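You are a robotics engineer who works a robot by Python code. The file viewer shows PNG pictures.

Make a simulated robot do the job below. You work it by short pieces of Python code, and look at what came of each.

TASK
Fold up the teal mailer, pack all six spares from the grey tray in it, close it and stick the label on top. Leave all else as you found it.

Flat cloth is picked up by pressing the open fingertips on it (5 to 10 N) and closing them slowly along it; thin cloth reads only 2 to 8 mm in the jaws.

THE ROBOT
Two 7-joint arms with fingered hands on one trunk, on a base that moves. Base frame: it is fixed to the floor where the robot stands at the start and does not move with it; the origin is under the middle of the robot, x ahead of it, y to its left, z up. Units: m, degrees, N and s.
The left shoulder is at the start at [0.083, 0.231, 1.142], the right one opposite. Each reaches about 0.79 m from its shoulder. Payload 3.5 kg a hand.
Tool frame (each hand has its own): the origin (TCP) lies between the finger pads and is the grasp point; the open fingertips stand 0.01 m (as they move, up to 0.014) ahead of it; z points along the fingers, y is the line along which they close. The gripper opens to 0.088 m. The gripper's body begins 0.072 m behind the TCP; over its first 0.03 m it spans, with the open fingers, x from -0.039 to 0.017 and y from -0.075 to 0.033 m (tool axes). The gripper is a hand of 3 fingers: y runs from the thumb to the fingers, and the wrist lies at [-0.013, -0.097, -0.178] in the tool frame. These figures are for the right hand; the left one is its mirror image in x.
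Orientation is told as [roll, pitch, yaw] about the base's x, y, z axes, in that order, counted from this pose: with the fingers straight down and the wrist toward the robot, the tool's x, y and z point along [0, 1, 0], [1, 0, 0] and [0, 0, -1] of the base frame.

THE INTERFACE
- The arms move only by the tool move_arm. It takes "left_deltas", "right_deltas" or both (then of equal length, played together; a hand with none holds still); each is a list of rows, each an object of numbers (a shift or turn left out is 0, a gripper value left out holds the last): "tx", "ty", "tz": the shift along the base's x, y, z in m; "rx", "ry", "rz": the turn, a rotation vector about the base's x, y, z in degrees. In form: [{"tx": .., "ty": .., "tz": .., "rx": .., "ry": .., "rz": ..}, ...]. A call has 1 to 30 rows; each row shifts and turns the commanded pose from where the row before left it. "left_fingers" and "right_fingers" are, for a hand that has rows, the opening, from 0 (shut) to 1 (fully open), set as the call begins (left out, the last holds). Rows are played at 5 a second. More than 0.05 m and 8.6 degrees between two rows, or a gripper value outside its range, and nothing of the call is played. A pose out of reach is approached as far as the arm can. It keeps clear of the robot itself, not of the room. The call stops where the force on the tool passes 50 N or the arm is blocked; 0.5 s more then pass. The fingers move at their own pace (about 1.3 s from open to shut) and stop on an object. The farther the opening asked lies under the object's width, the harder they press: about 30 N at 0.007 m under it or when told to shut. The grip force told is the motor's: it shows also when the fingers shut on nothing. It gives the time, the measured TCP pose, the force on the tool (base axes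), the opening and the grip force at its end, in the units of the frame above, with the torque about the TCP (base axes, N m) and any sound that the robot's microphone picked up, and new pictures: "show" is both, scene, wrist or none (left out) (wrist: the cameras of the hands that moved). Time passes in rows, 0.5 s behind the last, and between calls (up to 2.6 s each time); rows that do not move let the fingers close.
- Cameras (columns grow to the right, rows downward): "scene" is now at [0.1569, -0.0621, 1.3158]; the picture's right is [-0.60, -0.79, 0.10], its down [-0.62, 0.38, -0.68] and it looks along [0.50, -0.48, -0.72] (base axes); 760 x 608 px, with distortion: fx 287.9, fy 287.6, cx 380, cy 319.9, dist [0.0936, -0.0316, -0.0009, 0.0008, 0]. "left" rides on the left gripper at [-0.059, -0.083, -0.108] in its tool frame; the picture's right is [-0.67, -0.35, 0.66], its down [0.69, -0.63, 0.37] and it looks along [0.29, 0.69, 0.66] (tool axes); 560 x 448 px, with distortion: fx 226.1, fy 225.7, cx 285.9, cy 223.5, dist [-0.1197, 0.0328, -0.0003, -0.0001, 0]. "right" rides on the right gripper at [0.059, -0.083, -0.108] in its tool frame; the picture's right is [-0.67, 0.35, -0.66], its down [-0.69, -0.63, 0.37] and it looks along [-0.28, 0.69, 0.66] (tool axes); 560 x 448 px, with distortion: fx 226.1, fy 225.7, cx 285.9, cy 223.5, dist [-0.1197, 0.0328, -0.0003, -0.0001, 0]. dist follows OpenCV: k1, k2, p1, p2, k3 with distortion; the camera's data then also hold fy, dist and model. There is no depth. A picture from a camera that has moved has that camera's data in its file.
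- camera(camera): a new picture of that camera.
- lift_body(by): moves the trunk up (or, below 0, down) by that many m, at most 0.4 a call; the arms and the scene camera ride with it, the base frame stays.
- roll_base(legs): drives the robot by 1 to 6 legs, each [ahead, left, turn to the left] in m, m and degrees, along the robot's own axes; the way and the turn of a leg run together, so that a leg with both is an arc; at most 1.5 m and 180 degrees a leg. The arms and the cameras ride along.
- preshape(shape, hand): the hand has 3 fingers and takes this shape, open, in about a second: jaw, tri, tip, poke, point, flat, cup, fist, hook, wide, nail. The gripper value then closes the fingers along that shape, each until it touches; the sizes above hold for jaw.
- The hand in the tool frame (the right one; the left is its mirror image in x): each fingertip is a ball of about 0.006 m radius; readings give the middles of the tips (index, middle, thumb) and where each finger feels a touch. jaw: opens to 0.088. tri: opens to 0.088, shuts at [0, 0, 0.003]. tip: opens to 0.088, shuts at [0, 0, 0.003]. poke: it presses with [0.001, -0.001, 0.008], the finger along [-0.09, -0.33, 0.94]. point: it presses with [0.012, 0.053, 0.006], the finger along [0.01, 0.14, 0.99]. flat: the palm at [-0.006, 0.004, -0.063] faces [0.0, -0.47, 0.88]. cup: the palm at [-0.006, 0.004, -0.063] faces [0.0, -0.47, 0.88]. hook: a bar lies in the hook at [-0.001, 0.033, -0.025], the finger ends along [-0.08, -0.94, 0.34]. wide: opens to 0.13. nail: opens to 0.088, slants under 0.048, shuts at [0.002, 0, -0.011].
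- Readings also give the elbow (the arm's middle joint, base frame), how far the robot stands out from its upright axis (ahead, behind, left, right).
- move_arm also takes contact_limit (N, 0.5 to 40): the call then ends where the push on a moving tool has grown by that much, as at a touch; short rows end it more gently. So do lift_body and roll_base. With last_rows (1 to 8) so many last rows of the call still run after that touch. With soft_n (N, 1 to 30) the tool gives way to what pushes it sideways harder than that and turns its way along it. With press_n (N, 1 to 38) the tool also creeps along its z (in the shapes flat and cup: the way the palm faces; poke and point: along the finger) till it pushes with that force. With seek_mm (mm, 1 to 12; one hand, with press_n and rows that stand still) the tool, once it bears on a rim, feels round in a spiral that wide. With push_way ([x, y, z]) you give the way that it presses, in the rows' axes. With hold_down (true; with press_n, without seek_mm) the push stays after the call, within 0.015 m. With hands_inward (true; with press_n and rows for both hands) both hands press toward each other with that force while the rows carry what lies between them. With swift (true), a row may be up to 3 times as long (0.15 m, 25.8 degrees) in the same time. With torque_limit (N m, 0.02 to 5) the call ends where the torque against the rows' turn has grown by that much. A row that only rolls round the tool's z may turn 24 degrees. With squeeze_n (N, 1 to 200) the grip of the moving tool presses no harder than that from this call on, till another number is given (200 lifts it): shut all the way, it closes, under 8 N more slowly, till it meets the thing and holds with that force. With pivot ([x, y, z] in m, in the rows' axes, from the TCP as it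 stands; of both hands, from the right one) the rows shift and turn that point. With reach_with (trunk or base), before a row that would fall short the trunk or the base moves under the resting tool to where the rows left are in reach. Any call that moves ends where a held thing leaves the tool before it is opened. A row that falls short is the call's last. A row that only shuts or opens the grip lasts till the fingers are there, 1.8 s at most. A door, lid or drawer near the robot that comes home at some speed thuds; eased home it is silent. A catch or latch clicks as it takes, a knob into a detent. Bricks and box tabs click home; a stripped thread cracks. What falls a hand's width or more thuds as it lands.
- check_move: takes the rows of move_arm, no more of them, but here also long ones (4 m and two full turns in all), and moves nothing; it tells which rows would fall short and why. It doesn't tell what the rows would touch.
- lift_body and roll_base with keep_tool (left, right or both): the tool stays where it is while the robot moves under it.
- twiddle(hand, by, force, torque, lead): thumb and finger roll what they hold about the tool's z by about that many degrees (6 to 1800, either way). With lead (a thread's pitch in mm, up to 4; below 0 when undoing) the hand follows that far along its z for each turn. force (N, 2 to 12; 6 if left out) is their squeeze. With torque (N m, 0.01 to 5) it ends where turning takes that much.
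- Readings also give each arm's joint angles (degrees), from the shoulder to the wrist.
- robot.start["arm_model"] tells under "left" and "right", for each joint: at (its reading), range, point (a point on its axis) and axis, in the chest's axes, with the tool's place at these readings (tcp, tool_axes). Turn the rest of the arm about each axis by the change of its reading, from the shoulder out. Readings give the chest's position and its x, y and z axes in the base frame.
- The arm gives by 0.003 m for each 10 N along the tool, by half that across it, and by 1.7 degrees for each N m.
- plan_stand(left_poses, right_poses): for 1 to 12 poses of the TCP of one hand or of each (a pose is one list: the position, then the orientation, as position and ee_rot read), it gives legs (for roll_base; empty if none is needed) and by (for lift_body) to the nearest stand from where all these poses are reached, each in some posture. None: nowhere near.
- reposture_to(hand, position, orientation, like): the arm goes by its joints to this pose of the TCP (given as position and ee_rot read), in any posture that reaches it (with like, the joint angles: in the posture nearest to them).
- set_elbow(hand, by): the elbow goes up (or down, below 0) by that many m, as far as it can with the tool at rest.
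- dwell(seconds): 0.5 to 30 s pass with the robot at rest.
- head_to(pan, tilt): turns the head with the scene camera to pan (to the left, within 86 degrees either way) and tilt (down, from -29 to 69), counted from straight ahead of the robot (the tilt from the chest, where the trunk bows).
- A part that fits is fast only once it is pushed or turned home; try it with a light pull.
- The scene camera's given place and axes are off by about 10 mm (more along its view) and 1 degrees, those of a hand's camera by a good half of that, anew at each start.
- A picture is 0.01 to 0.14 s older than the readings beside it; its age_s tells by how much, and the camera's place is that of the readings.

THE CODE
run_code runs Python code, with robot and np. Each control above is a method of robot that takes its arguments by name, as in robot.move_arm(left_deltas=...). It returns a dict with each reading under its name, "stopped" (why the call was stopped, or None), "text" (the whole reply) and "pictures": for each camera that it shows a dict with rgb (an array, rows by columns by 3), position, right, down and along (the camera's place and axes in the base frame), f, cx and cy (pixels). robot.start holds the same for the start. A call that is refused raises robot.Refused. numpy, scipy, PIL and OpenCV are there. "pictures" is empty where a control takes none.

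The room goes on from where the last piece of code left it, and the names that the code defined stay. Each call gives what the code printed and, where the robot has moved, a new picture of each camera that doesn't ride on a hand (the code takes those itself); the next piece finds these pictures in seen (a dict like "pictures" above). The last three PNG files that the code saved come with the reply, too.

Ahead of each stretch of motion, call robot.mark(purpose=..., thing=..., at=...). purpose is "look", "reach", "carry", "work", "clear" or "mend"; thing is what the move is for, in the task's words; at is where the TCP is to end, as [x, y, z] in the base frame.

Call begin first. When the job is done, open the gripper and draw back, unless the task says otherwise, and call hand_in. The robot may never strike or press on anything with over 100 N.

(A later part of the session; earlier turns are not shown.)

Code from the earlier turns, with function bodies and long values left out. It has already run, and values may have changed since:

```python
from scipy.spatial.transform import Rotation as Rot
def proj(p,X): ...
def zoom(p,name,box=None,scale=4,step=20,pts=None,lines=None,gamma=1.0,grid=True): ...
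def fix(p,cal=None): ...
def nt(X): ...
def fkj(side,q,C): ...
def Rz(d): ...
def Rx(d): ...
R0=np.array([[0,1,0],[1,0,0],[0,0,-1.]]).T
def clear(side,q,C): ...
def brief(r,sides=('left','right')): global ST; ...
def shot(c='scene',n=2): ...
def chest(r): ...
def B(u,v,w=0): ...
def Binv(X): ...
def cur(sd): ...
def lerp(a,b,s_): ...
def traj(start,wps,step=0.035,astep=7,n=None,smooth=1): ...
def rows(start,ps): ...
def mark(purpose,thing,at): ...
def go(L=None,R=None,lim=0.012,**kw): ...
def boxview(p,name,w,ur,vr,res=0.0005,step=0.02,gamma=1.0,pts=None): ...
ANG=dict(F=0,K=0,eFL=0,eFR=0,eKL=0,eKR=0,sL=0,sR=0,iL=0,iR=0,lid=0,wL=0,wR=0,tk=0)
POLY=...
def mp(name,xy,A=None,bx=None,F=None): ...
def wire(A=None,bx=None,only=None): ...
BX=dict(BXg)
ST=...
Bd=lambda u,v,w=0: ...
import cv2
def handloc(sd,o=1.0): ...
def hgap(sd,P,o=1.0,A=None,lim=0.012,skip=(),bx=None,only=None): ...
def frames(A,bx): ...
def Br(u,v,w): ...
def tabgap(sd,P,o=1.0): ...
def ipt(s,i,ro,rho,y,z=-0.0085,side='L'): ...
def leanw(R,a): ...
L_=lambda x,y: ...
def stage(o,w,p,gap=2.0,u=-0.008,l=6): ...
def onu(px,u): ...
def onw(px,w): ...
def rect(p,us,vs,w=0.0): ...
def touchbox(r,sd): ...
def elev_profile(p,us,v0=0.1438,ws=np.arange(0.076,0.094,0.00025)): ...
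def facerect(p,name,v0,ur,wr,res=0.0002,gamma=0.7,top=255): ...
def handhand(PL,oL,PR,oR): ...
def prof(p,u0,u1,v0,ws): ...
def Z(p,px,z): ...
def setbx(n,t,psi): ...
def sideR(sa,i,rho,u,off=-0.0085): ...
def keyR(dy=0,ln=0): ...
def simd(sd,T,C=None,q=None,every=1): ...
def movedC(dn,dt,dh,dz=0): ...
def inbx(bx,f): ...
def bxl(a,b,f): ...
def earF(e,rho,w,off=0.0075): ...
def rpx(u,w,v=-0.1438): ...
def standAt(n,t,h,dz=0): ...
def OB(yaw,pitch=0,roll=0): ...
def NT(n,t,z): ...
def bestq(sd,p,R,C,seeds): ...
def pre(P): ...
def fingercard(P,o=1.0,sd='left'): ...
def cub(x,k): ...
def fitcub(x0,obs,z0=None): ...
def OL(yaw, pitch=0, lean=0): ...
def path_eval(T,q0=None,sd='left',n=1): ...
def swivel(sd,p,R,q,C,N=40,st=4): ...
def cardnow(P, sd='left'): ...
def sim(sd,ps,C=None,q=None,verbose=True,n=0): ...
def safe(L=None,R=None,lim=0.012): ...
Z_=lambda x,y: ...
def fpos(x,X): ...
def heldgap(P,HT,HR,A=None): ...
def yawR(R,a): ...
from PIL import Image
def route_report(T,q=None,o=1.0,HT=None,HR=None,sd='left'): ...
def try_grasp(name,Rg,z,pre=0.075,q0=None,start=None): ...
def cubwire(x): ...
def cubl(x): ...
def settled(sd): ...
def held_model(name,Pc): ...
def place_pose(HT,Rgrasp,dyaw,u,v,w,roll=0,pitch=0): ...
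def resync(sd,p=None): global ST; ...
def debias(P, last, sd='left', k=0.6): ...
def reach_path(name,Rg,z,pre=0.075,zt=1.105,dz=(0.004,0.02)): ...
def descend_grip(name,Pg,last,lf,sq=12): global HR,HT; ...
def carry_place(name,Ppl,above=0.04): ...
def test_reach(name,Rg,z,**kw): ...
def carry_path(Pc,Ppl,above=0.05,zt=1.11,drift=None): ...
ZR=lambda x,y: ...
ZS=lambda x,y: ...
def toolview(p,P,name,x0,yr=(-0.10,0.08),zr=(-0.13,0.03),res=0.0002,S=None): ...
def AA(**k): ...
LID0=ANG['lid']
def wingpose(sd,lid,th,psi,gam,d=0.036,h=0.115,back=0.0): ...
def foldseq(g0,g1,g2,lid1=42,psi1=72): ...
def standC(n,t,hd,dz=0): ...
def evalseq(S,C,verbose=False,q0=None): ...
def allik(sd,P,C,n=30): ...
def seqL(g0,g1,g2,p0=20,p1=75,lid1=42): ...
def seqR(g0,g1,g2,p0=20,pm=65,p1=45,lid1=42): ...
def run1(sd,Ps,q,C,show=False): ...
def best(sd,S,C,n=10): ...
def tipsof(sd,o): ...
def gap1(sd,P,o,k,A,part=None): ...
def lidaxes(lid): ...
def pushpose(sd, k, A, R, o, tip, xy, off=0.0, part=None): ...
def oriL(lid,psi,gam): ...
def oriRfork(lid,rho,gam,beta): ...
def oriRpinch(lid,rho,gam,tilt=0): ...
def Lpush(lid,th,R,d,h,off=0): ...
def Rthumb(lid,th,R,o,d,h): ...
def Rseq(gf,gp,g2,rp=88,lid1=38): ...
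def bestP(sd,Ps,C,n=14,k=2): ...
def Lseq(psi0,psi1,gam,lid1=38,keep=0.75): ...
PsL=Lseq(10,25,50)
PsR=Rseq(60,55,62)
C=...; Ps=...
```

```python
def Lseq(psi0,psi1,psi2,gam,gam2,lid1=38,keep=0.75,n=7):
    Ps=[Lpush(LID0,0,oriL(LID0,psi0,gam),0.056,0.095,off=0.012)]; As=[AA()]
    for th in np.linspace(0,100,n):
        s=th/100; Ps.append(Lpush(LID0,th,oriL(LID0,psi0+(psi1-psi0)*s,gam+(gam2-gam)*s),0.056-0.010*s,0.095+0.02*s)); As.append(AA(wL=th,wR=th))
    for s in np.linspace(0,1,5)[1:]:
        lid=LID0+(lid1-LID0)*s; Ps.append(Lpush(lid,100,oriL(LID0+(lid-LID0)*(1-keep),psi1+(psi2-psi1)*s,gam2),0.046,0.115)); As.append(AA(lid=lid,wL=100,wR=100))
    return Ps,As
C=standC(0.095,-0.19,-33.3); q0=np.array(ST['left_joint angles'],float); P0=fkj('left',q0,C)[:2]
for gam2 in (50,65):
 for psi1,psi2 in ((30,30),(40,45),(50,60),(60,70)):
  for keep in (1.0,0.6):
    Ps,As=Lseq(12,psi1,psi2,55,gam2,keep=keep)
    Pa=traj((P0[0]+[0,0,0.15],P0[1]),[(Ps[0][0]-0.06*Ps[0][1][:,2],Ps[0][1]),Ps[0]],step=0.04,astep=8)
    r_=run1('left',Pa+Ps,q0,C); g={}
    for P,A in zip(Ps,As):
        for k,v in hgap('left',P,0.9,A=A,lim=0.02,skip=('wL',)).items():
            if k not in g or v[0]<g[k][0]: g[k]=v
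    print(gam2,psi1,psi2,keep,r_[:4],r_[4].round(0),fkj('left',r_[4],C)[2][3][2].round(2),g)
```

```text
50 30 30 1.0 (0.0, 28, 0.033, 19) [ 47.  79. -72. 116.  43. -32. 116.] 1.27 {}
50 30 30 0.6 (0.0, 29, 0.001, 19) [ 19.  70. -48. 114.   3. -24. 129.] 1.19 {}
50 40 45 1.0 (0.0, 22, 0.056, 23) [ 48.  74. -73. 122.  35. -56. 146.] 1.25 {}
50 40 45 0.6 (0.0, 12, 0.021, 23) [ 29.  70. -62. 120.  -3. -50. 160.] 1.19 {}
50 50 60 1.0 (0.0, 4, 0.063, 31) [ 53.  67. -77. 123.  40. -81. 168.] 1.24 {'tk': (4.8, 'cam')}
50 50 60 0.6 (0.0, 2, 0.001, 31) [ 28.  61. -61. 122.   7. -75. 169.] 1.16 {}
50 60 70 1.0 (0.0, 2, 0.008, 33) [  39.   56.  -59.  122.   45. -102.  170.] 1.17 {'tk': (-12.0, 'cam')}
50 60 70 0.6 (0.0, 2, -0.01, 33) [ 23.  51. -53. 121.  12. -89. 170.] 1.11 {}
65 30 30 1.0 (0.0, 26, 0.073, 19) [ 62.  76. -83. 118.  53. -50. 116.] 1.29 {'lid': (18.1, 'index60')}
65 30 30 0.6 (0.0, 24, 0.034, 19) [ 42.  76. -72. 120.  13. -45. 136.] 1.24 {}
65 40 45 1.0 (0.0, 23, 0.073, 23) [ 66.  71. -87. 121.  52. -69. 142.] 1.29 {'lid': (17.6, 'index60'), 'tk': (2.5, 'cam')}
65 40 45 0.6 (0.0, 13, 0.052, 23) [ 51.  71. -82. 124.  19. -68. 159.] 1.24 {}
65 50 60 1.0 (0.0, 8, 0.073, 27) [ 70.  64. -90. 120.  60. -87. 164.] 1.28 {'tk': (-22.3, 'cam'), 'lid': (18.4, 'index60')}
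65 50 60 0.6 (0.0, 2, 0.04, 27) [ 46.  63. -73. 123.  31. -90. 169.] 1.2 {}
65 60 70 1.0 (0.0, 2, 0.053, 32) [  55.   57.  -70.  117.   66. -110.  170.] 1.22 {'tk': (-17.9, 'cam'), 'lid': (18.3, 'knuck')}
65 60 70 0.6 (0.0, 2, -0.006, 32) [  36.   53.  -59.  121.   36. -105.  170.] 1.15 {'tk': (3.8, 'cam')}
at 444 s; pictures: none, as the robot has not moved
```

```python
STAND=(0.095,-0.195,-33.3); C0=chest(ST); C1=standC(*STAND); SH=C1[0]-C0[0]; print('shift',SH.round(4),SH@Rz(BX['psi']))
PsL,AsL=Lseq(14,30,30,58,65,keep=1.0); PsR=Rseq(60,55,62)
preL=(PsL[0][0]-0.075*PsL[0][1][:,2]+Bd(0,0.01,0),PsL[0][1]); preR=(PsR[0][0]-0.075*PsR[0][1][:,2],PsR[0][1])
print(Binv(preL[0]),Binv(preR[0]),hgap('left',preL,0.9,lim=0.06),hgap('right',preR,0.68,lim=0.06))
PL=cur('left'); PR=cur('right')
TL=[(PL[0]+[0,0,d],PL[1]) for d in (0.001,0.002,0.008,0.025)]
TL+=traj(TL[-1],[(PL[0]+[0,0,0.07],PL[1]),(B(-0.04,0.10,0.21),lerp(PL,preL,0.4)[1]),(preL[0]-SH,preL[1])],step=0.03,astep=6)
TR=traj(PR,[(preR[0]-SH,preR[1])],n=len(TL))
print(len(TL))
qL=run1('left',TL,np.array(ST['left_joint angles'],float),C0,show=True)[4]; qR=run1('right',TR,np.array(ST['right_joint angles'],float),C0,show=True)[4]
print('after shift'); print(run1('left',traj(preL,[PsL[0]],step=0.02)+PsL,qL,C1,show=True)[:4]); print(run1('right',traj(preR,[PsR[0]],step=0.02)+PsR,qR,C1,show=True)[:4])
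for s in np.linspace(0,1,6): print(hgap('left',(preL[0]-s*SH,preL[1]),0.9,lim=0.05),hgap('right',(preR[0]-s*SH,preR[1]),0.68,lim=0.05))
```

```text
rd': 0.12, 'table': 0.262, 'back': 0.347}
    [ 75.  60. -77.  82.  99. -51.  54.] [0.56 0.16 1.3 ] {'wall': 0.537, 'card': 0.122, 'table': 0.265, 'back': 0.317}
    [ 73.  61. -74.  77. 106. -50.  46.] [0.56 0.17 1.29] {'wall': 0.553, 'card': 0.125, 'table': 0.269, 'back': 0.287}
    [ 71.  61. -71.  71. 114. -51.  38.] [0.56 0.17 1.29] {'wall': 0.568, 'card': 0.127, 'table': 0.272, 'back': 0.258}
    [ 69.  60. -68.  64. 122. -54.  31.] [0.56 0.17 1.28] {'wall': 0.584, 'card': 0.12, 'table': 0.276, 'back': 0.229}
    [ 68.  59. -64.  55. 129. -59.  25.] [0.56 0.17 1.28] {'wall': 0.6, 'card': 0.114, 'table': 0.279, 'back': 0.2}
    [ 24.  79. -37. 119.  79. -39.  18.] [-0.1  -0.54  1.24] {'wall': 0.265, 'card': 0.517, 'table': 0.257, 'back': 0.793}
    [ 26.  78. -38. 117.  85. -38.  10.] [-0.09 -0.55  1.24] {'wall': 0.262, 'card': 0.513, 'table': 0.257, 'back': 0.784}
    [ 29.  77. -39. 116.  92. -38.   2.] [-0.08 -0.55  1.24] {'wall': 0.257, 'card': 0.509, 'table': 0.257, 'back': 0.775}
    [ 30.  76. -39. 114.  99. -39.  -6.] [-0.07 -0.55  1.23] {'wall': 0.251, 'card': 0.505, 'table': 0.257, 'back': 0.766}
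    [ 32.  74. -38. 111. 105. -41. -14.] [-0.06 -0.55  1.23] {'wall': 0.245, 'card': 0.501, 'table': 0.257, 'back': 0.757}
    [ 33.  71. -38. 109. 111. -44. -20.] [-0.05 -0.55  1.22] {'wall': 0.239, 'card': 0.497, 'table': 0.258, 'back': 0.747}
    [ 35.  69. -37. 106. 116. -47. -25.] [-0.04 -0.55  1.21] {'wall': 0.232, 'card': 0.493, 'table': 0.26, 'back': 0.738}
    [ 36.  66. -36. 104. 120. -51. -30.] [-0.03 -0.55  1.21] {'wall': 0.226, 'card': 0.489, 'table': 0.261, 'back': 0.728}
    [ 38.  63. -36. 101. 125. -55. -34.] [-0.01 -0.55  1.2 ] {'wall': 0.22, 'card': 0.485, 'table': 0.263, 'back': 0.718}
    [ 40.  61. -36.  98. 128. -59. -38.] [ 0.   -0.55  1.2 ] {'wall': 0.214, 'card': 0.481, 'table': 0.266, 'back': 0.708}
    [ 42.  58. -36.  94. 132. -63. -41.] [ 0.02 -0.54  1.19] {'wall': 0.209, 'card': 0.477, 'table': 0.269, 'back': 0.698}
    [ 44.  55. -36.  91. 136. -67. -44.] [ 0.03 -0.54  1.19] {'wall': 0.203, 'card': 0.473, 'table': 0.273, 'back': 0.688}
    [ 47.  53. -36.  87. 139. -72. -46.] [ 0.05 -0.54  1.19] {'wall': 0.198, 'card': 0.469, 'table': 0.277, 'back': 0.677}
    [ 49.  50. -36.  83. 142. -76. -49.] [ 0.07 -0.53  1.19] {'wall': 0.193, 'card': 0.465, 'table': 0.282, 'back': 0.667}
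    [ 52.  47. -36.  78. 145. -81. -51.] [ 0.09 -0.53  1.19] {'wall': 0.189, 'card': 0.461, 'table': 0.287, 'back': 0.656}
    [ 54.  45. -37.  73. 149. -86. -53.] [ 0.11 -0.52  1.2 ] {'wall': 0.185, 'card': 0.457, 'table': 0.292, 'back': 0.645}
    [ 57.  42. -37.  68. 152. -91. -55.] [ 0.12 -0.52  1.2 ] {'wall': 0.182, 'card': 0.454, 'table': 0.297, 'back': 0.634}
after shift
    [ 67.  58. -65.  57. 127. -56.  25.] [0.58 0.04 1.27] {'wall': 0.462, 'card': 0.107, 'table': 0.266, 'back': 0.206}
    [ 66.  58. -66.  58. 125. -54.  26.] [0.58 0.04 1.26] {'wall': 0.456, 'card': 0.102, 'table': 0.253, 'back': 0.214}
    [ 65.  57. -67.  60. 124. -51.  27.] [0.58 0.04 1.26] {'wall': 0.451, 'card': 0.097, 'table': 0.24, 'back': 0.222}
    [ 65.  56. -67.  61. 122. -49.  27.] [0.58 0.03 1.25] {'wall': 0.445, 'card': 0.09, 'table': 0.227, 'back': 0.23}
    [ 64.  55. -68.  61. 120. -47.  28.] [0.58 0.03 1.25] {'wall': 0.44, 'card': 0.083, 'table': 0.215, 'back': 0.238}
    [ 64.  55. -68.  61. 120. -47.  28.] [0.58 0.03 1.25] {'wall': 0.44, 'card': 0.083, 'table': 0.215, 'back': 0.238}
    [ 63.  58. -69.  66. 119. -45.  30.] [0.58 0.05 1.25] {'wall': 0.45, 'card': 0.085, 'table': 0.216, 'back': 0.244}
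    [ 64.  65. -73.  77. 112. -41.  40.] [0.58 0.07 1.27] {'wall': 0.47, 'card': 0.094, 'table': 0.223, 'back': 0.262}
    [ 66.  69. -78.  86. 102. -37.  53.] [0.57 0.09 1.29] {'wall': 0.482, 'card': 0.103, 'table': 0.229, 'back': 0.282}
    [ 69.  72. -82.  94.  90. -37.  69.] [0.57 0.1  1.3 ] {'wall': 0.488, 'card': 0.108, 'table': 0.235, 'back': 0.305}
    [ 71.  73. -83. 100.  81. -40.  83.] [0.57 0.1  1.31] {'wall': 0.487, 'card': 0.113, 'table': 0.239, 'back': 0.323}
    [ 72.  73. -83. 104.  75. -46.  95.] [0.57 0.1  1.31] {'wall': 0.481, 'card': 0.119, 'table': 0.244, 'back': 0.34}
    [ 73.  71. -83. 106.  72. -52. 104.] [0.58 0.09 1.32] {'wall': 0.472, 'card': 0.127, 'table': 0.248, 'back': 0.355}
    [ 71.  74. -83. 111.  68. -52. 107.] [0.57 0.1  1.31] {'wall': 0.491, 'card': 0.117, 'table': 0.239, 'back': 0.367}
    [ 69.  76. -83. 115.  63. -51. 110.] [0.57 0.12 1.31] {'wall': 0.509, 'card': 0.106, 'table': 0.226, 'back': 0.377}
    [ 65.  77. -84. 117.  58. -50. 113.] [0.56 0.13 1.3 ] {'wall': 0.524, 'card': 0.091, 'table': 0.209, 'back': 0.386}
    [ 62.  77. -84. 119.  53. -49. 116.] [0.56 0.13 1.29] {'wall': 0.536, 'card': 0.074, 'table': 0.19, 'back': 0.389}
(0.0, 25, 0.074, 16)
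    [ 57.  40. -38.  67. 150. -90. -57.] [ 0.15 -0.64  1.19] {'wall': 0.056, 'card': 0.555, 'table': 0.281, 'back': 0.625}
    [ 56.  38. -38.  66. 149. -89. -59.] [ 0.16 -0.64  1.18] {'wall': 0.062, 'card': 0.543, 'table': 0.264, 'back': 0.618}
    [ 55.  36. -39.  64. 147. -88. -61.] [ 0.16 -0.63  1.18] {'wall': 0.068, 'card': 0.53, 'table': 0.248, 'back': 0.611}
    [ 55.  34. -39.  62. 146. -87. -63.] [ 0.17 -0.62  1.17] {'wall': 0.075, 'card': 0.518, 'table': 0.232, 'back': 0.604}
    [ 55.  34. -39.  62. 146. -87. -63.] [ 0.17 -0.62  1.17] {'wall': 0.075, 'card': 0.518, 'table': 0.232, 'back': 0.604}
    [ 53.  35. -39.  66. 142. -78. -57.] [ 0.16 -0.63  1.17] {'wall': 0.079, 'card': 0.52, 'table': 0.232, 'back': 0.599}
    [ 49.  39. -40.  77. 132. -64. -51.] [ 0.13 -0.64  1.16] {'wall': 0.103, 'card': 0.512, 'table': 0.234, 'back': 0.603}
    [ 48.  43. -44.  87. 119. -50. -41.] [ 0.11 -0.65  1.16] {'wall': 0.13, 'card': 0.503, 'table': 0.235, 'back': 0.606}
    [ 49.  48. -50.  95. 102. -37. -24.] [ 0.1  -0.66  1.18] {'wall': 0.135, 'card': 0.494, 'table': 0.236, 'back': 0.607}
    [ 51.  50. -55. 102.  74. -32.   7.] [ 0.1  -0.66  1.19] {'wall': 0.13, 'card': 0.484, 'table': 0.238, 'back': 0.606}
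    [ 47.  46. -50. 107.  54. -43.  31.] [ 0.1  -0.65  1.16] {'wall': 0.141, 'card': 0.467, 'table': 0.239, 'back': 0.604}
    [ 50.  46. -53. 108.  55. -47.  29.] [ 0.11 -0.65  1.17] {'wall': 0.139, 'card': 0.457, 'table': 0.24, 'back': 0.598}
    [ 54.  44. -56. 108.  56. -50.  27.] [ 0.13 -0.65  1.18] {'wall': 0.138, 'card': 0.44, 'table': 0.241, 'back': 0.591}
    [ 57.  43. -59. 107.  57. -54.  25.] [ 0.14 -0.65  1.19] {'wall': 0.138, 'card': 0.424, 'table': 0.241, 'back': 0.584}
    [ 60.  41. -62. 106.  59. -57.  22.] [ 0.16 -0.64  1.2 ] {'wall': 0.14, 'card': 0.408, 'table': 0.24, 'back': 0.576}
    [ 63.  39. -64. 104.  61. -60.  19.] [ 0.18 -0.64  1.21] {'wall': 0.144, 'card': 0.393, 'table': 0.239, 'back': 0.568}
    [ 67.  37. -67. 102.  62. -63.  16.] [ 0.19 -0.63  1.22] {'wall': 0.149, 'card': 0.379, 'table': 0.237, 'back': 0.56}
    [ 65.  42. -66. 107.  63. -62.  15.] [ 0.17 -0.64  1.22] {'wall': 0.137, 'card': 0.402, 'table': 0.237, 'back': 0.583}
    [ 62.  41. -67. 112.  52. -66.  21.] [ 0.16 -0.64  1.2 ] {'wall': 0.141, 'card': 0.385, 'table': 0.227, 'back': 0.595}
    [ 59.  39. -69. 116.  42. -71.  25.] [ 0.16 -0.63  1.18] {'wall': 0.148, 'card': 0.368, 'table': 0.215, 'back': 0.605}
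    [ 55.  37. -71. 118.  32. -75.  28.] [ 0.16 -0.63  1.16] {'wall': 0.157, 'card': 0.352, 'table': 0.195, 'back': 0.615}
    [ 51.  35. -74. 119.  21. -79.  29.] [ 0.15 -0.62  1.14] {'wall': 0.168, 'card': 0.337, 'table': 0.173, 'back': 0.624}
    [ 48.  33. -77. 118.  11. -81.  30.] [ 0.15 -0.6   1.12] {'wall': 0.18, 'card': 0.322, 'table': 0.15, 'back': 0.631}
    [ 45.  31. -81. 116.   0. -82.  32.] [ 0.14 -0.59  1.11] {'wall': 0.192, 'card': 0.308, 'table': 0.126, 'back': 0.638}
(0.0, 14, 0.056, 31)
{'wL': (34.3, 'index0')} {'lid': (44.5, 'middle0'), 'tk': (39.4, 'middle0'), 'wR': (30.9, 'thumb0')}
{'wL': (38.0, 'index0')} {'lid': (49.0, 'middle0'), 'tk': (44.2, 'middle0'), 'wR': (26.8, 'thumb0')}
{} {'wR': (38.1, 'thumb0')}
{} {}
{} {}
{} {}
at 444 s; pictures: none, as the robot has not moved
```

```python
OLf=0.7; ORf=0.8
def Lpush(lid,th,R,d,h,off=0): return pushpose('left','wL',AA(lid=lid,wL=th),R,OLf,'index',(d,-h),off,part=('index','middle'))
PsL,AsL=Lseq(14,30,30,58,65,keep=1.0)
PR0=Rthumb(LID0,0,oriRfork(LID0,0,63,26),ORf,0.06,0.11); PR0=(PR0[0]-0.006*lidaxes(LID0)[2],PR0[1])
print('fork gaps',[round(gap1('right',PR0,ORf,k,ANG,p)*1000,1) for k,p in (('wR','thumb'),('wR',('index','middle')),('lid',('index','middle')),('tk',None))])
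preL=(PsL[0][0]-0.075*PsL[0][1][:,2]+Bd(0,0.01,0),PsL[0][1]); preR=(PR0[0]-0.085*PR0[1][:,2],PR0[1])
for s in np.linspace(0,0.6,7): print(hgap('left',(preL[0]-s*SH,preL[1]),OLf,lim=0.05),hgap('right',(preR[0]-s*SH,preR[1]),ORf,lim=0.05))
PL=cur('left'); PR=cur('right'); bk=Bd(1,0,0)
TL=[(PL[0]+[0,0,d]+e*bk,PL[1]) for d,e in ((0.001,0),(0.002,0),(0.010,0.001),(0.028,0.004))]
TL+=traj(TL[-1],[(PL[0]+[0,0,0.07]+0.005*bk,PL[1]),(B(-0.04,0.10,0.21),lerp(PL,preL,0.4)[1]),(preL[0]-SH,preL[1])],step=0.03,astep=6)
TR=traj(PR,[(preR[0]-SH,preR[1])],n=len(TL))
print([hgap('left',P,OLf,lim=0.02) for P in TL[:8]])
qL=sim('left',TL); qR=sim('right',TR); print(clear('left',qL,C1),clear('right',qR,C1))
print(robot.check_move(left_deltas=rows(PL,TL),right_deltas=rows(PR,TR))['text'])
```

```text
fork gaps [np.float64(-3.4), np.float64(2.4), np.float64(3.0), np.float64(7.4)]
{'wL': (29.2, 'index0')} {'lid': (44.0, 'middle0'), 'tk': (29.2, 'middle0'), 'wR': (41.0, 'thumb0')}
{'wL': (32.0, 'index0')} {'lid': (44.2, 'middle0'), 'tk': (29.6, 'middle0'), 'wR': (35.3, 'thumb0')}
{'wL': (38.6, 'index0')} {'lid': (47.6, 'middle0'), 'tk': (34.4, 'middle0'), 'wR': (33.1, 'thumb0')}
{'wL': (47.7, 'index0')} {'tk': (42.0, 'middle15'), 'wR': (34.5, 'thumb0')}
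{} {'wR': (38.9, 'thumb0')}
{} {'wR': (45.6, 'thumb0')}
{} {}
[{'F': (12.3, 'thumb5')}, {'F': (12.3, 'thumb5')}, {'F': (13.3, 'thumb5')}, {'F': (16.5, 'thumb0')}, {}, {}, {}, {}]
sim left 17 rows, err 0.000 margin 35 {'wall': 0.418, 'card': 0.08, 'table': 0.099, 'back': 0.198} [ 68.  59. -64.  55. 129. -59.  25.] [0.56 0.17 1.28]
sim right 17 rows, err 0.000 margin 14 {'wall': 0.183, 'card': 0.456, 'table': 0.257, 'back': 0.624} [ 60.  42. -38.  68. 150. -90. -50.] [ 0.13 -0.52  1.21]
{'wall': np.float64(0.4696459728176594), 'card': np.float64(0.1128171466618208), 'table': np.float64(0.27901103022550044), 'back': np.float64(0.19664039462075195)} {'wall': np.float64(0.050527033959343146), 'card': np.float64(0.5711754968035067), 'table': np.float64(0.308478462183152), 'back': np.float64(0.6226247096446025)}
every row is in reach
left fingertips at the last pose, as now bent (base frame): [[0.803, -0.14, 1.089], [0.81, -0.13, 1.081], [0.782, -0.119, 1.09]]
right fingertips at the last pose, as now bent (base frame): [[0.489, -0.401, 1.147], [0.501, -0.408, 1.148], [0.475, -0.447, 1.125]]
at 444 s; pictures: scene
```

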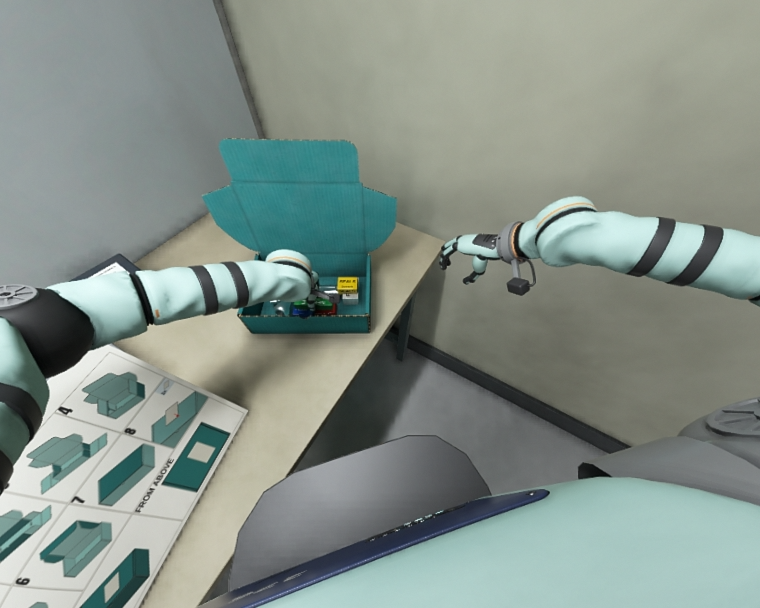

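```python
def forkgaps(P,A,o): return [round(float(gap1('right',P,o,k,A,p))*1000,1) for k,p in (('wR','thumb'),('wR',('index','middle')),('lid',('index','middle')),('tk',None),('wR',('knuck','palm','body','cam')))]
for gam in (62,70):
  for o in (0.7,0.85):
    for beta in (20,26,32):
        R=oriRfork(LID0,0,gam,beta); P=pushpose('right','wR',ANG,R,o,'thumb',(0.058,0.130),part='thumb')
        print(gam,o,beta,forkgaps(P,ANG,o),'tip z',((P[0]+P[1]@tipsof('right',o)['thumb']-mp('wR',(0,0))[0])@frames(ANG,BX)['wR'][:3,:3]).round(3),((P[0]+P[1]@tipsof('right',o)['middle']-mp('wR',(0,0))[0])@frames(ANG,BX)['wR'][:3,:3]).round(3))
```

```text
62 0.7 20 [0.0, -3.3, -4.7, -2.2, 39.6] tip z [ 0.058  0.13  -0.012] [-0.006  0.163  0.004]
62 0.7 26 [0.0, 3.4, 2.9, 4.6, 40.1] tip z [ 0.058  0.13  -0.012] [-0.004  0.162  0.011]
62 0.7 32 [0.0, 10.5, 10.5, 12.1, 41.0] tip z [ 0.058  0.13  -0.012] [-0.002  0.161  0.018]
62 0.85 20 [0.0, 5.4, -1.5, -3.7, 40.5] tip z [ 0.058  0.13  -0.012] [-0.017  0.169  0.007]
62 0.85 26 [0.0, 9.5, 6.2, 4.6, 41.1] tip z [ 0.058  0.13  -0.013] [-0.015  0.168  0.015]
62 0.85 32 [0.0, 15.4, 13.5, 12.9, 42.2] tip z [ 0.058  0.13  -0.013] [-0.012  0.166  0.023]
70 0.7 20 [0.0, -3.3, -5.9, -5.3, 32.7] tip z [ 0.058  0.13  -0.012] [-0.01   0.154  0.004]
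70 0.7 26 [0.0, 2.2, 1.4, 2.2, 33.5] tip z [ 0.058  0.13  -0.012] [-0.008  0.153  0.011]
70 0.7 32 [0.0, 9.1, 8.8, 9.9, 34.9] tip z [ 0.058  0.13  -0.012] [-0.006  0.152  0.018]
70 0.85 20 [0.0, 5.1, -3.5, -5.5, 32.7] tip z [ 0.058  0.13  -0.013] [-0.022  0.158  0.007]
70 0.85 26 [0.0, 8.4, 4.6, 2.6, 33.8] tip z [ 0.058  0.13  -0.013] [-0.019  0.157  0.015]
70 0.85 32 [0.0, 13.8, 12.0, 10.6, 35.3] tip z [ 0.058  0.13  -0.013] [-0.016  0.156  0.023]
at 444 s; pictures: none, as the robot has not moved
```

```python
ORf=0.7
PR0=pushpose('right','wR',ANG,oriRfork(LID0,0,63,34),ORf,'thumb',(0.058,0.130),off=0.006,part='thumb'); print(forkgaps(PR0,ANG,ORf))
preR=(PR0[0]-0.065*PR0[1][:,2],PR0[1])
for s in np.linspace(0,0.6,7): print(hgap('right',(preR[0]-s*SH,preR[1]),ORf,lim=0.05))
TR=traj(PR,[(preR[0]-SH,preR[1])],n=len(TL))
qR=sim('right',TR); print(clear('right',qR,C1)); print(run1('right',traj(preR,[PR0],step=0.02),qR,C1,show=True)[:4])
print(robot.check_move(left_deltas=rows(PL,TL),right_deltas=rows(PR,TR))['text'][:200])
```

```text
[6.0, 6.7, 7.1, 9.2, 39.1]
{'lid': (41.4, 'middle0'), 'tk': (28.8, 'middle0'), 'wR': (39.6, 'thumb0')}
{'lid': (42.0, 'middle0'), 'tk': (29.7, 'middle0'), 'wR': (33.5, 'thumb0')}
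{'lid': (46.0, 'middle0'), 'tk': (35.0, 'middle0'), 'wR': (30.1, 'thumb0')}
{'tk': (42.9, 'middle20'), 'wR': (30.3, 'thumb0')}
{'wR': (34.1, 'thumb0')}
{'wR': (40.5, 'thumb0')}
{'wR': (48.7, 'thumb0')}
sim right 17 rows, err 0.000 margin 10 {'wall': 0.178, 'card': 0.452, 'table': 0.257, 'back': 0.619} [ 63.  39. -40.  61. 154. -97. -55.] [ 0.15 -0.51  1.22]
{'wall': np.float64(0.04598412076664808), 'card': np.float64(0.5679831471242852), 'table': np.float64(0.3080473329516529), 'back': np.float64(0.6167462385299696)}
    [ 62.  38. -40.  60. 152. -96. -57.] [ 0.18 -0.64  1.21] {'wall': 0.051, 'card': 0.557, 'table': 0.294, 'back': 0.611}
    [ 61.  36. -40.  59. 151. -95. -58.] [ 0.18 -0.63  1.2 ] {'wall': 0.056, 'card': 0.547, 'table': 0.279, 'back': 0.606}
    [ 61.  34. -40.  58. 149. -94. -60.] [ 0.19 -0.63  1.2 ] {'wall': 0.061, 'card': 0.536, 'table': 0.265, 'back': 0.6}
    [ 60.  33. -41.  56. 148. -93. -62.] [ 0.19 -0.62  1.19] {'wall': 0.067, 'card': 0.526, 'table': 0.25, 'back': 0.595}
(0.0, 12, 0.051, 2)
every row is in reach
left fingertips at the last pose, as now bent (base frame): [[0.803, -0.14, 1.089], [0.81, -0.13, 1.081], [0.782, -0.119, 1.09]]
right fingertips at the last pose, as now bent (b
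at 444 s; pictures: scene
```

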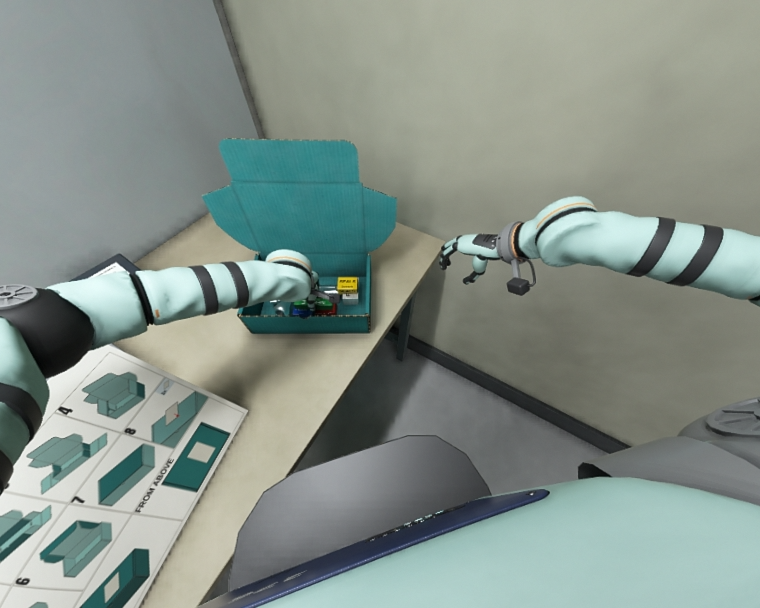

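```python
mark('clear','needle carton',TL[4][0]); mark('reach','lid wings of the mailer',PsL[0][0])
r=go(L=TL,R=TR,lf=OLf,rf=ORf)
C0=chest(ST); SH=standC(*STAND)[0]-C0[0]
for sd in ('left','right'):
    q=np.array(ST[sd+'_joint angles'],float); print(sd,[{k:round(float(v),3) for k,v in clear(sd,q,(C0[0]+s*SH,C0[1])).items()} for s in (0.5,1)],[hgap(sd,(cur(sd)[0]+s*SH,cur(sd)[1]),0.7,lim=0.04) for s in (0.7,0.85,1)])
ps=shot('scene',6); boxview(ps,'/tmp/z2.png',0.045,(-0.12,0.12),(-0.16,0.16),res=0.0003,gamma=0.8)
pl=shot('left',2); Image.fromarray(pl['rgb']).resize((840,672),Image.LANCZOS).save('/tmp/z1.png')
```

```text
sim left 17 rows, err 0.000 margin 35 {'wall': 0.418, 'card': 0.08, 'table': 0.099, 'back': 0.198} [ 68.  59. -64.  55. 129. -59.  25.] [0.56 0.17 1.28]
sim right 17 rows, err 0.000 margin 10 {'wall': 0.178, 'card': 0.452, 'table': 0.257, 'back': 0.619} [ 63.  39. -40.  61. 154. -97. -55.] [ 0.15 -0.51  1.22]
t 447.7 stopped: None
  left [0.798, -0.1302, 1.0914] [-30.2, 6.3, -35.5] F [-0.3, 0.3, -0.2] T [0.0, 0.03, -0.02] gap 0.0608 0.0 jaw
    q [67.1, 59.5, -62.8, 56.2, 127.7, -59.7, 25.4] elb [0.5584, 0.1736, 1.2743] {'wall': 0.606, 'card': 0.112, 'table': 0.278, 'back': 0.198}
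  right [0.4887, -0.4221, 1.1368] [-10.6, -25.9, 75.6] F [-0.6, 0.2, -0.3] T [0.0, -0.02, 0.0] gap 0.0598 0.1 jaw
    q [62.2, 39.0, -38.2, 63.0, 152.3, -97.1, -54.2] elb [0.1486, -0.5122, 1.2125] {'wall': 0.183, 'card': 0.448, 'table': 0.31, 'back': 0.618}
  >> left joints allow a turn about the tool's z of: [30.0, -80.0]
  >> right joints allow a turn about the tool's z of: [210.0, -40.0]
    box left [-0.0236  0.3014  0.2394] miss mm [ 0.3  1.8 -2. ]
    box right [-0.0031 -0.1234  0.2848] miss mm [ 1.2  3.1 -0.1]
left [{'wall': 0.54, 'card': 0.11, 'table': 0.278, 'back': 0.197}, {'wall': 0.474, 'card': 0.11, 'table': 0.278, 'back': 0.196}] [{}, {'wL': (35.7, 'index0')}, {'wL': (29.2, 'index0')}]
right [{'wall': 0.117, 'card': 0.505, 'table': 0.31, 'back': 0.617}, {'wall': 0.051, 'card': 0.564, 'table': 0.31, 'back': 0.616}] [{'wR': (29.8, 'thumb0')}, {'tk': (31.6, 'middle0'), 'wR': (30.0, 'thumb0')}, {'tk': (26.9, 'middle0'), 'wR': (37.8, 'thumb0')}]
at 448 s; pictures: scene, z2.png, z1.png
```

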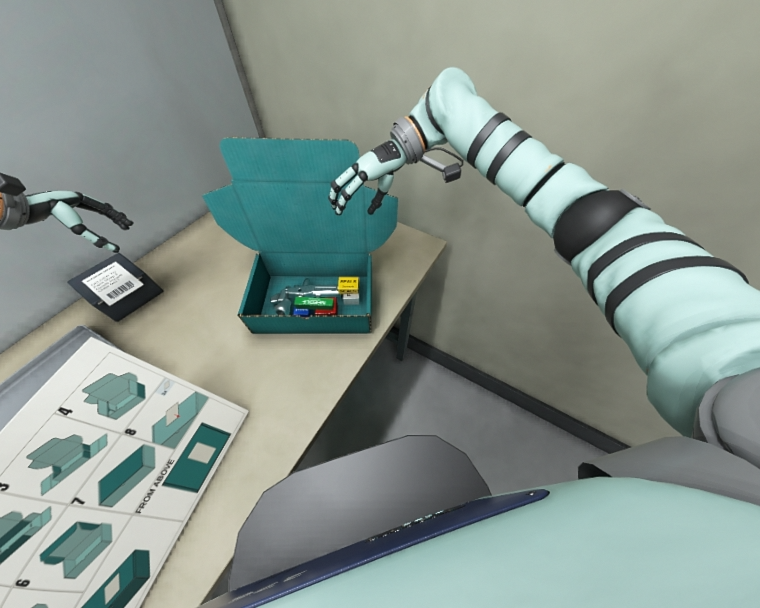

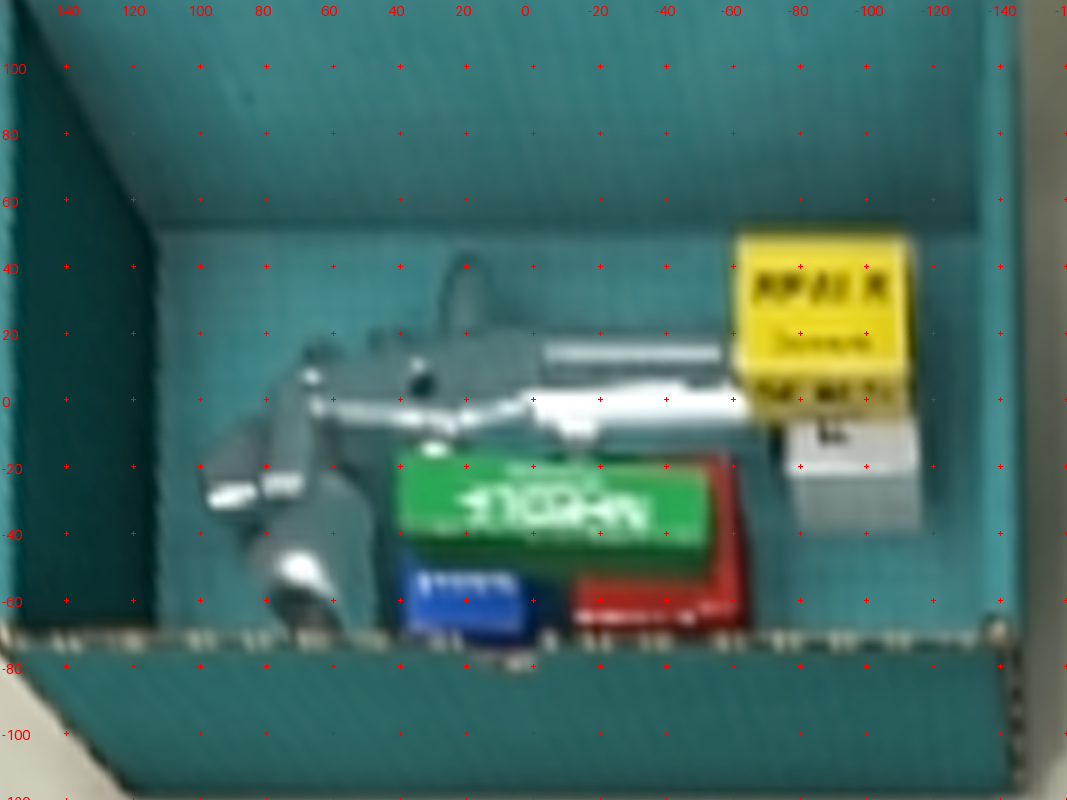

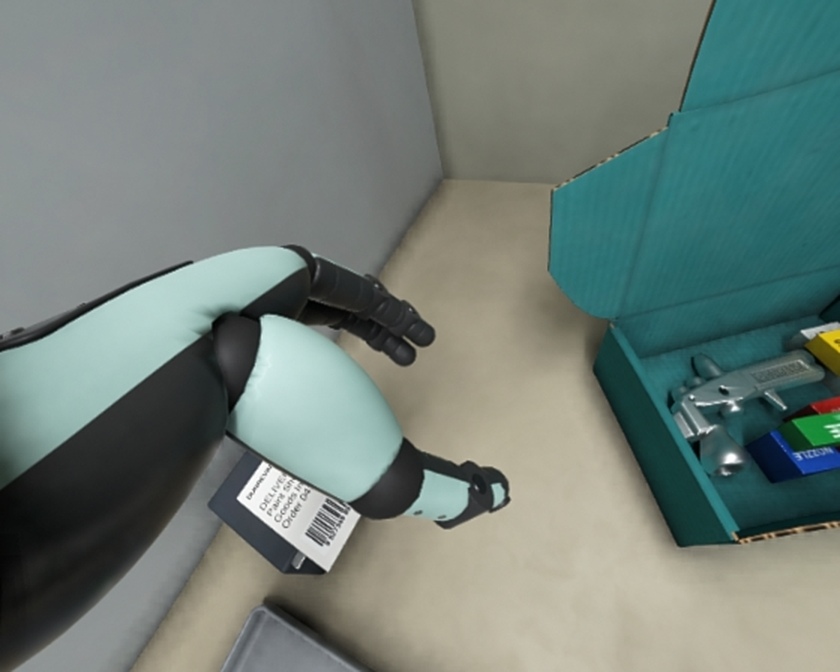

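```python
LP4=pl
b=np.array(ST['robot x, y, heading']); d=(NT(0.094,-0.193,0)-[b[0],b[1],0])@Rz(b[2]); print(b,d)
mark('reach','lid wings of the mailer',preL[0])
r=robot.roll_base(legs=[[float(d[0]),float(d[1]),0.0]]); brief(r); print(r['robot x, y, heading'],nt(np.r_[r['robot x, y, heading'][:2],0]),Binv(cur('left')[0]),Binv(cur('right')[0]))
pl=shot('left',4); pr=shot('right',4); ps=shot('scene',4)
zoom(pl,'/tmp/z1.png',box=(0,0,560,448),scale=2,step=40,gamma=0.8,lines=[proj(fix(pl),w) for w in wire()])
zoom(pr,'/tmp/z2.png',box=(0,0,560,448),scale=2,step=40,gamma=0.8,lines=[proj(fix(pr),w) for w in wire()])
zoom(ps,'/tmp/z3.png',box=(60,20,420,340),scale=3,step=20,gamma=0.8,lines=[proj(fix(ps),w) for w in wire()])
```

```text
[  0.1023  -0.0465 -33.3   ] [ 0.0891 -0.095   0.    ]
t 449.6 stopped: None
  left [0.8187, -0.2606, 1.0892] [-30.2, 6.4, -35.4] F [-1.3, 0.9, 0.3] T [-0.05, -0.01, 0.04] gap 0.0608 0.1 jaw
    q [67.1, 59.6, -62.9, 56.5, 127.5, -59.6, 25.6] elb [0.5773, 0.0469, 1.2759] {'wall': 0.475, 'card': 0.111, 'table': 0.278, 'back': 0.2}
  right [0.5103, -0.5529, 1.1366] [-10.5, -26.0, 75.6] F [-0.9, -0.1, 0.6] T [-0.02, -0.02, 0.0] gap 0.0598 0.0 jaw
    q [62.1, 39.1, -38.2, 63.2, 152.3, -97.1, -54.0] elb [0.1669, -0.6393, 1.2176] {'wall': 0.051, 'card': 0.564, 'table': 0.31, 'back': 0.619}
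[0.1212, -0.1726, -33.4] [ 0.091 -0.19   0.   ] [0.0889 0.2323 0.2372] [ 0.1103 -0.1921  0.2846]
at 450 s; pictures: scene, z1.png, z2.png, z3.png
```

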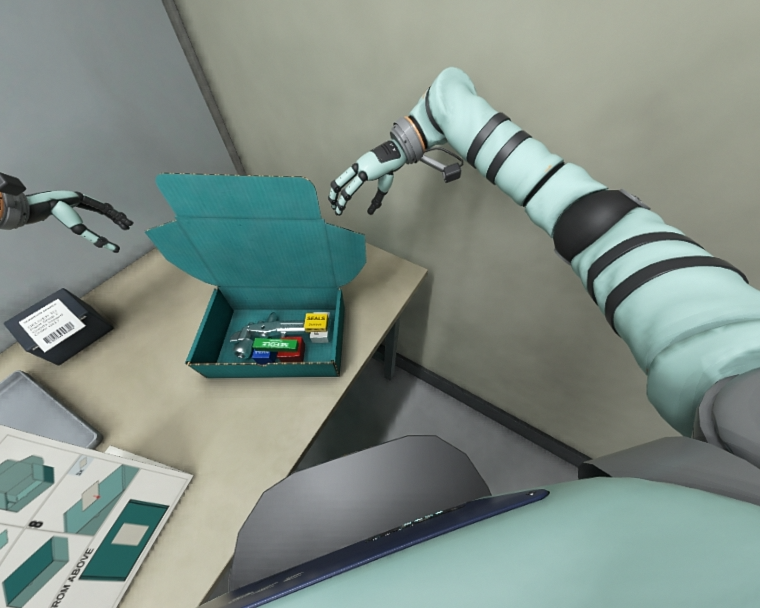

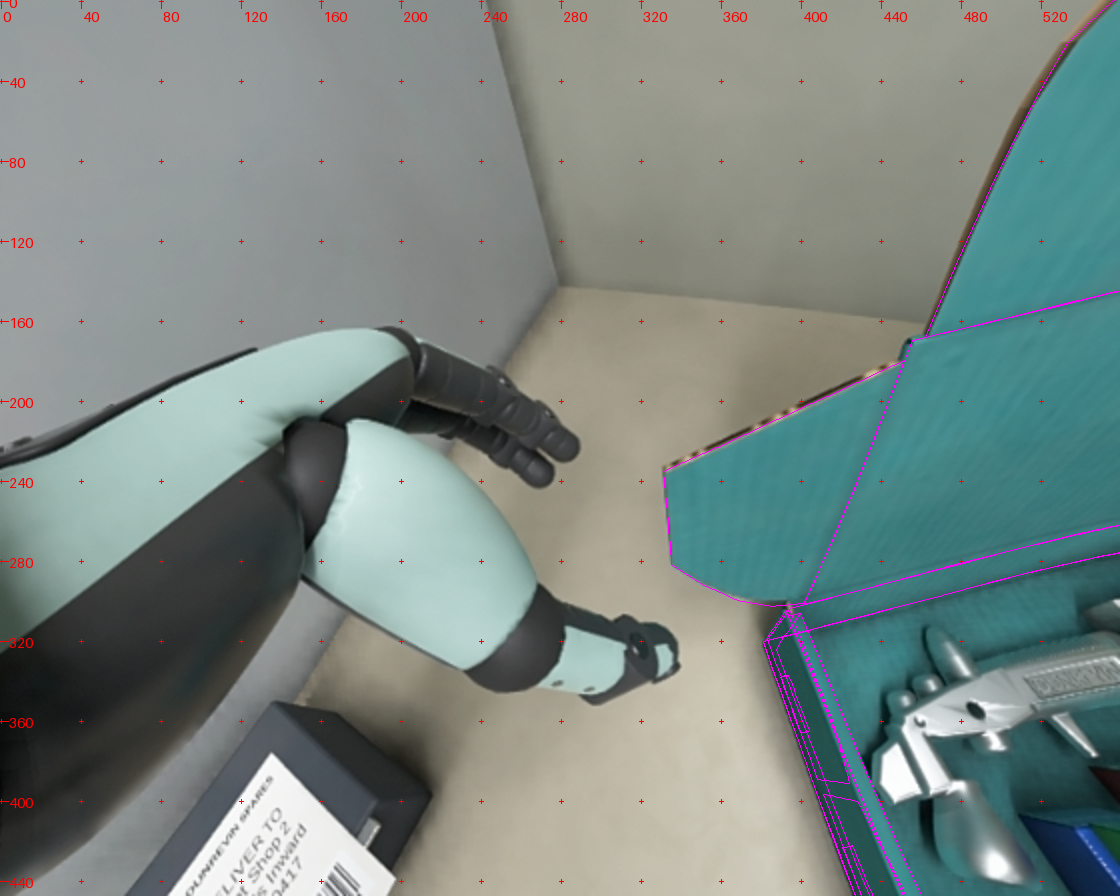

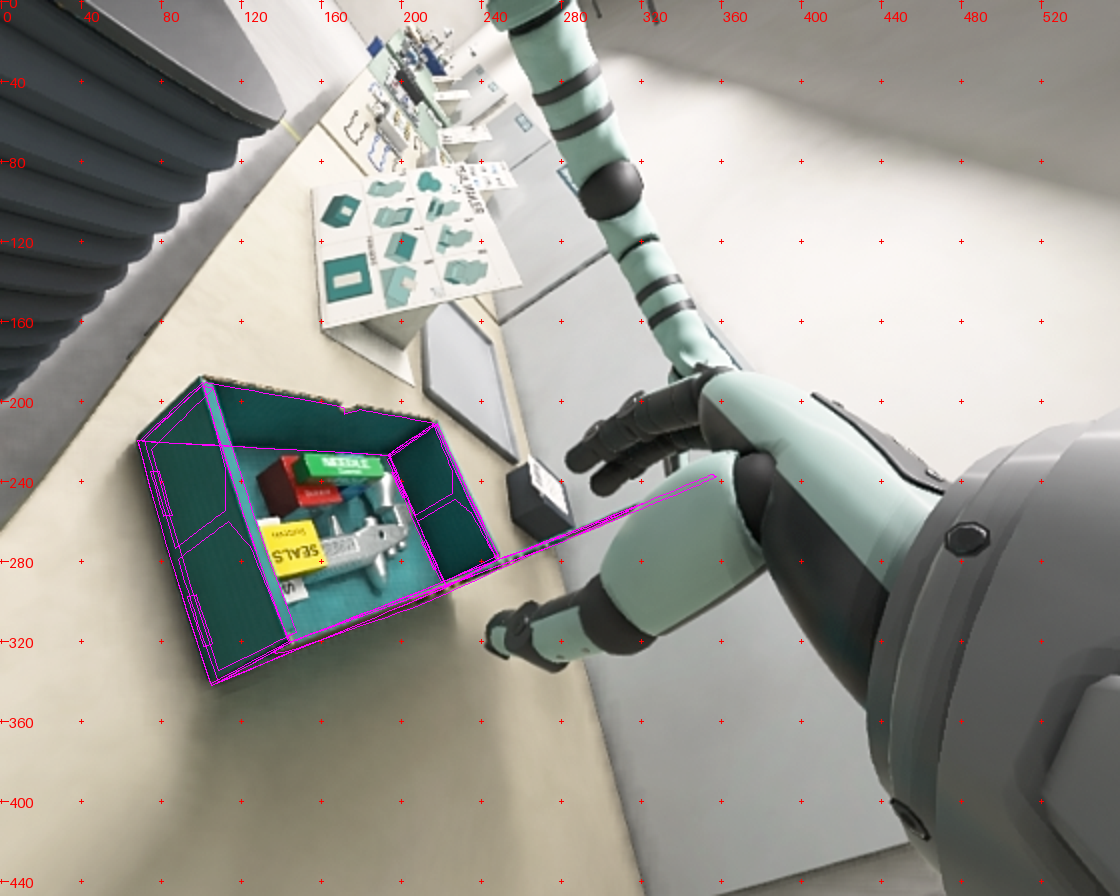

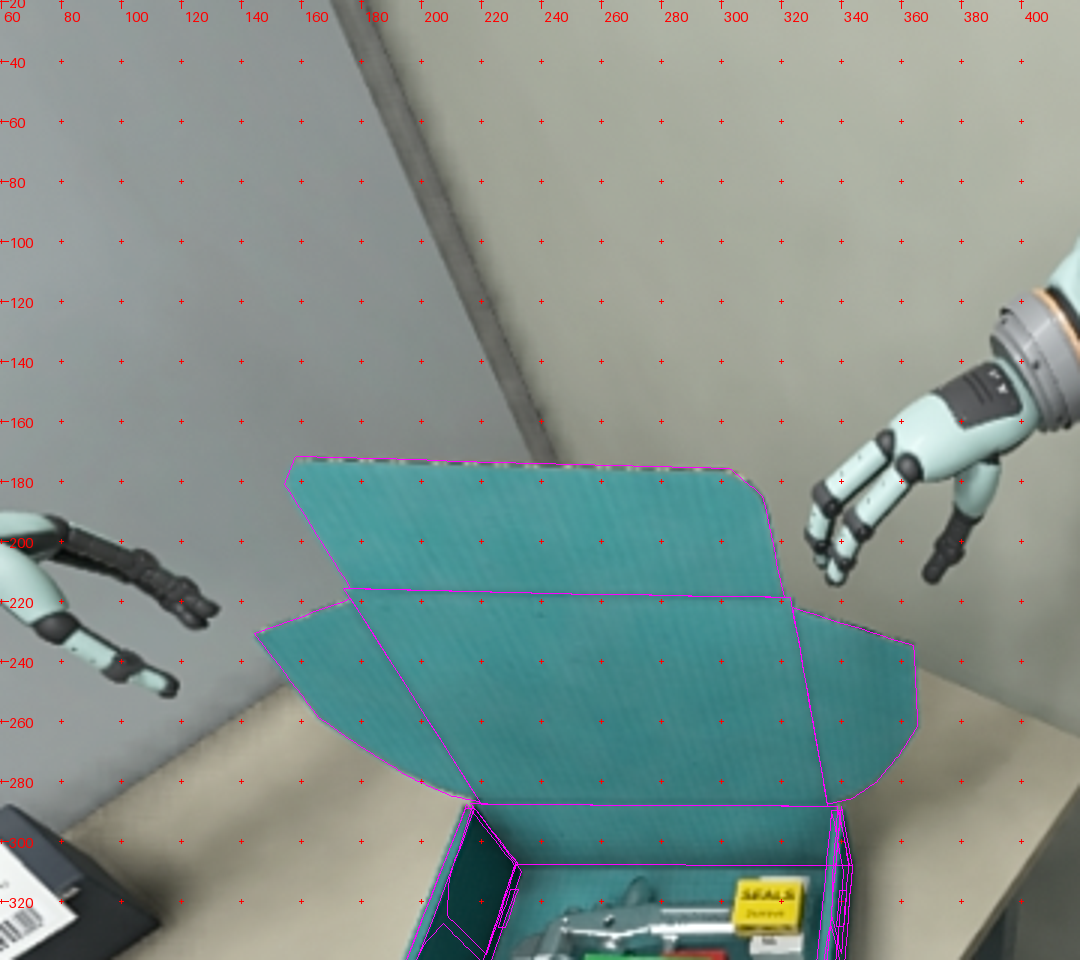

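```python
def Rfork(th,lid=None,gap=0.001,gam=63):
    lid=LID0 if lid is None else lid; A=AA(lid=lid,wR=th); lo,hi=10,45
    for i in range(8):
        b=(lo+hi)/2; P=pushpose('right','wR',A,oriRfork(lid,th,gam,b),ORf,'thumb',(0.058,0.130),part='thumb')
        g=min(gap1('right',P,ORf,k,A,('index','middle')) for k in ('wR','lid','tk'))
        if g>gap: hi=b
        else: lo=b
    return P,b
def Lp(th,lid=None,off=0):
    s=max(th,0)/100; return Lpush(LID0 if lid is None else lid,th,oriL(LID0,14+16*s,58+7*s),0.056-0.010*s,0.080+0.005*s,off)
ths=[0,5,10,15,20,25,30]
FR=[Rfork(t) for t in ths]; print([round(b,1) for P,b in FR])
PR0=pushpose('right','wR',ANG,oriRfork(LID0,0,63,34),ORf,'thumb',(0.058,0.130),off=0.006,part='thumb')
PL0=Lp(-2,off=0.010)
TR=traj(cur('right'),[(PR0[0]-0.04*PR0[1][:,2],PR0[1]),PR0],n=7); TL=traj(cur('left'),[(PL0[0]-0.045*PL0[1][:,2],PL0[1]),PL0],n=7)
TR+=traj(PR0,[FR[0][0]],n=3)+[P for P,b in FR[1:]]; TL+=traj(PL0,[Lp(-2)],n=3)+[Lp(t) for t in ths[1:]]
for i,(a,b_) in enumerate(zip(TL,TR)):
    th=([0]*10+ths[1:])[i]; A=AA(wL=th or -2.4,wR=th or -1.1); print(i,th,Binv(a[0]).round(3),hgap('left',a,OLf,A=A,lim=0.015),Binv(b_[0]).round(3),forkgaps(b_,A,ORf))
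safe(TL,TR)
```

```text
[23.8, 23.8, 23.5, 23.5, 23.8, 24.1, 24.9]
0 0 [0.09  0.225 0.227] {} [ 0.11  -0.188  0.276] [29.8, 36.9, 32.8, 25.1, 93.4]
1 0 [0.091 0.218 0.216] {} [ 0.11  -0.184  0.268] [22.2, 28.3, 24.6, 21.2, 84.2]
2 0 [0.092 0.211 0.206] {'wL': (13.3, 'index0')} [ 0.11 -0.18  0.26] [15.5, 20.2, 17.4, 17.7, 75.1]
3 0 [0.092 0.204 0.195] {'wL': (12.9, 'index20')} [ 0.109 -0.176  0.252] [10.6, 13.3, 12.2, 14.5, 66.1]
4 0 [0.093 0.197 0.184] {'wL': (11.7, 'index25')} [ 0.108 -0.172  0.244] [8.9, 8.9, 9.8, 12.4, 57.1]
5 0 [0.093 0.19  0.173] {'wL': (8.9, 'knuck')} [ 0.107 -0.168  0.235] [7.7, 7.9, 8.5, 10.8, 48.1]
6 0 [0.094 0.184 0.162] {'wL': (2.0, 'knuck')} [ 0.106 -0.164  0.227] [6.0, 6.7, 7.1, 9.2, 39.1]
7 0 [0.091 0.184 0.162] {'wL': (2.6, 'knuck')} [ 0.106 -0.163  0.228] [3.6, 5.1, 5.1, 7.0, 39.2]
8 0 [0.087 0.184 0.163] {'wL': (2.3, 'index55')} [ 0.105 -0.162  0.228] [1.2, 3.5, 3.1, 4.8, 39.3]
9 0 [0.084 0.184 0.163] {'wL': (-0.3, 'index50')} [ 0.105 -0.161  0.229] [-1.2, 1.8, 1.1, 2.7, 39.4]
10 5 [0.074 0.185 0.165] {'wL': (0.1, 'index50')} [ 0.102 -0.161  0.229] [0.0, 1.8, 1.2, 2.4, 39.3]
11 10 [0.068 0.184 0.165] {'wL': (0.2, 'index50')} [ 0.1  -0.16  0.23] [0.0, 1.5, 0.8, 1.8, 39.3]
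12 15 [0.062 0.183 0.166] {'wL': (0.1, 'index50')} [ 0.097 -0.159  0.23 ] [0.0, 1.5, 0.8, 1.6, 39.3]
13 20 [0.056 0.181 0.167] {'wL': (0.1, 'index50')} [ 0.095 -0.158  0.23 ] [0.0, 1.8, 1.1, 1.6, 39.3]
14 25 [0.051 0.179 0.168] {'wL': (0.1, 'index50')} [ 0.093 -0.157  0.23 ] [0.0, 2.1, 0.9, 1.6, 39.4]
15 30 [0.045 0.176 0.169] {'wL': (0.0, 'index0')} [ 0.09  -0.155  0.23 ] [0.0, 3.1, 1.1, 2.3, 39.5]
sim left 16 rows, err 0.000 margin 38 {'wall': 0.442, 'card': 0.071, 'table': 0.2, 'back': 0.204} [ 63.  66. -75.  82. 102. -37.  49.] [0.57 0.09 1.27]
sim right 16 rows, err 0.000 margin 12 {'wall': 0.05, 'card': 0.496, 'table': 0.25, 'back': 0.593} [ 52.  48. -49.  95. 100. -43. -18.] [ 0.11 -0.66  1.19]
at 450 s; pictures: scene
```

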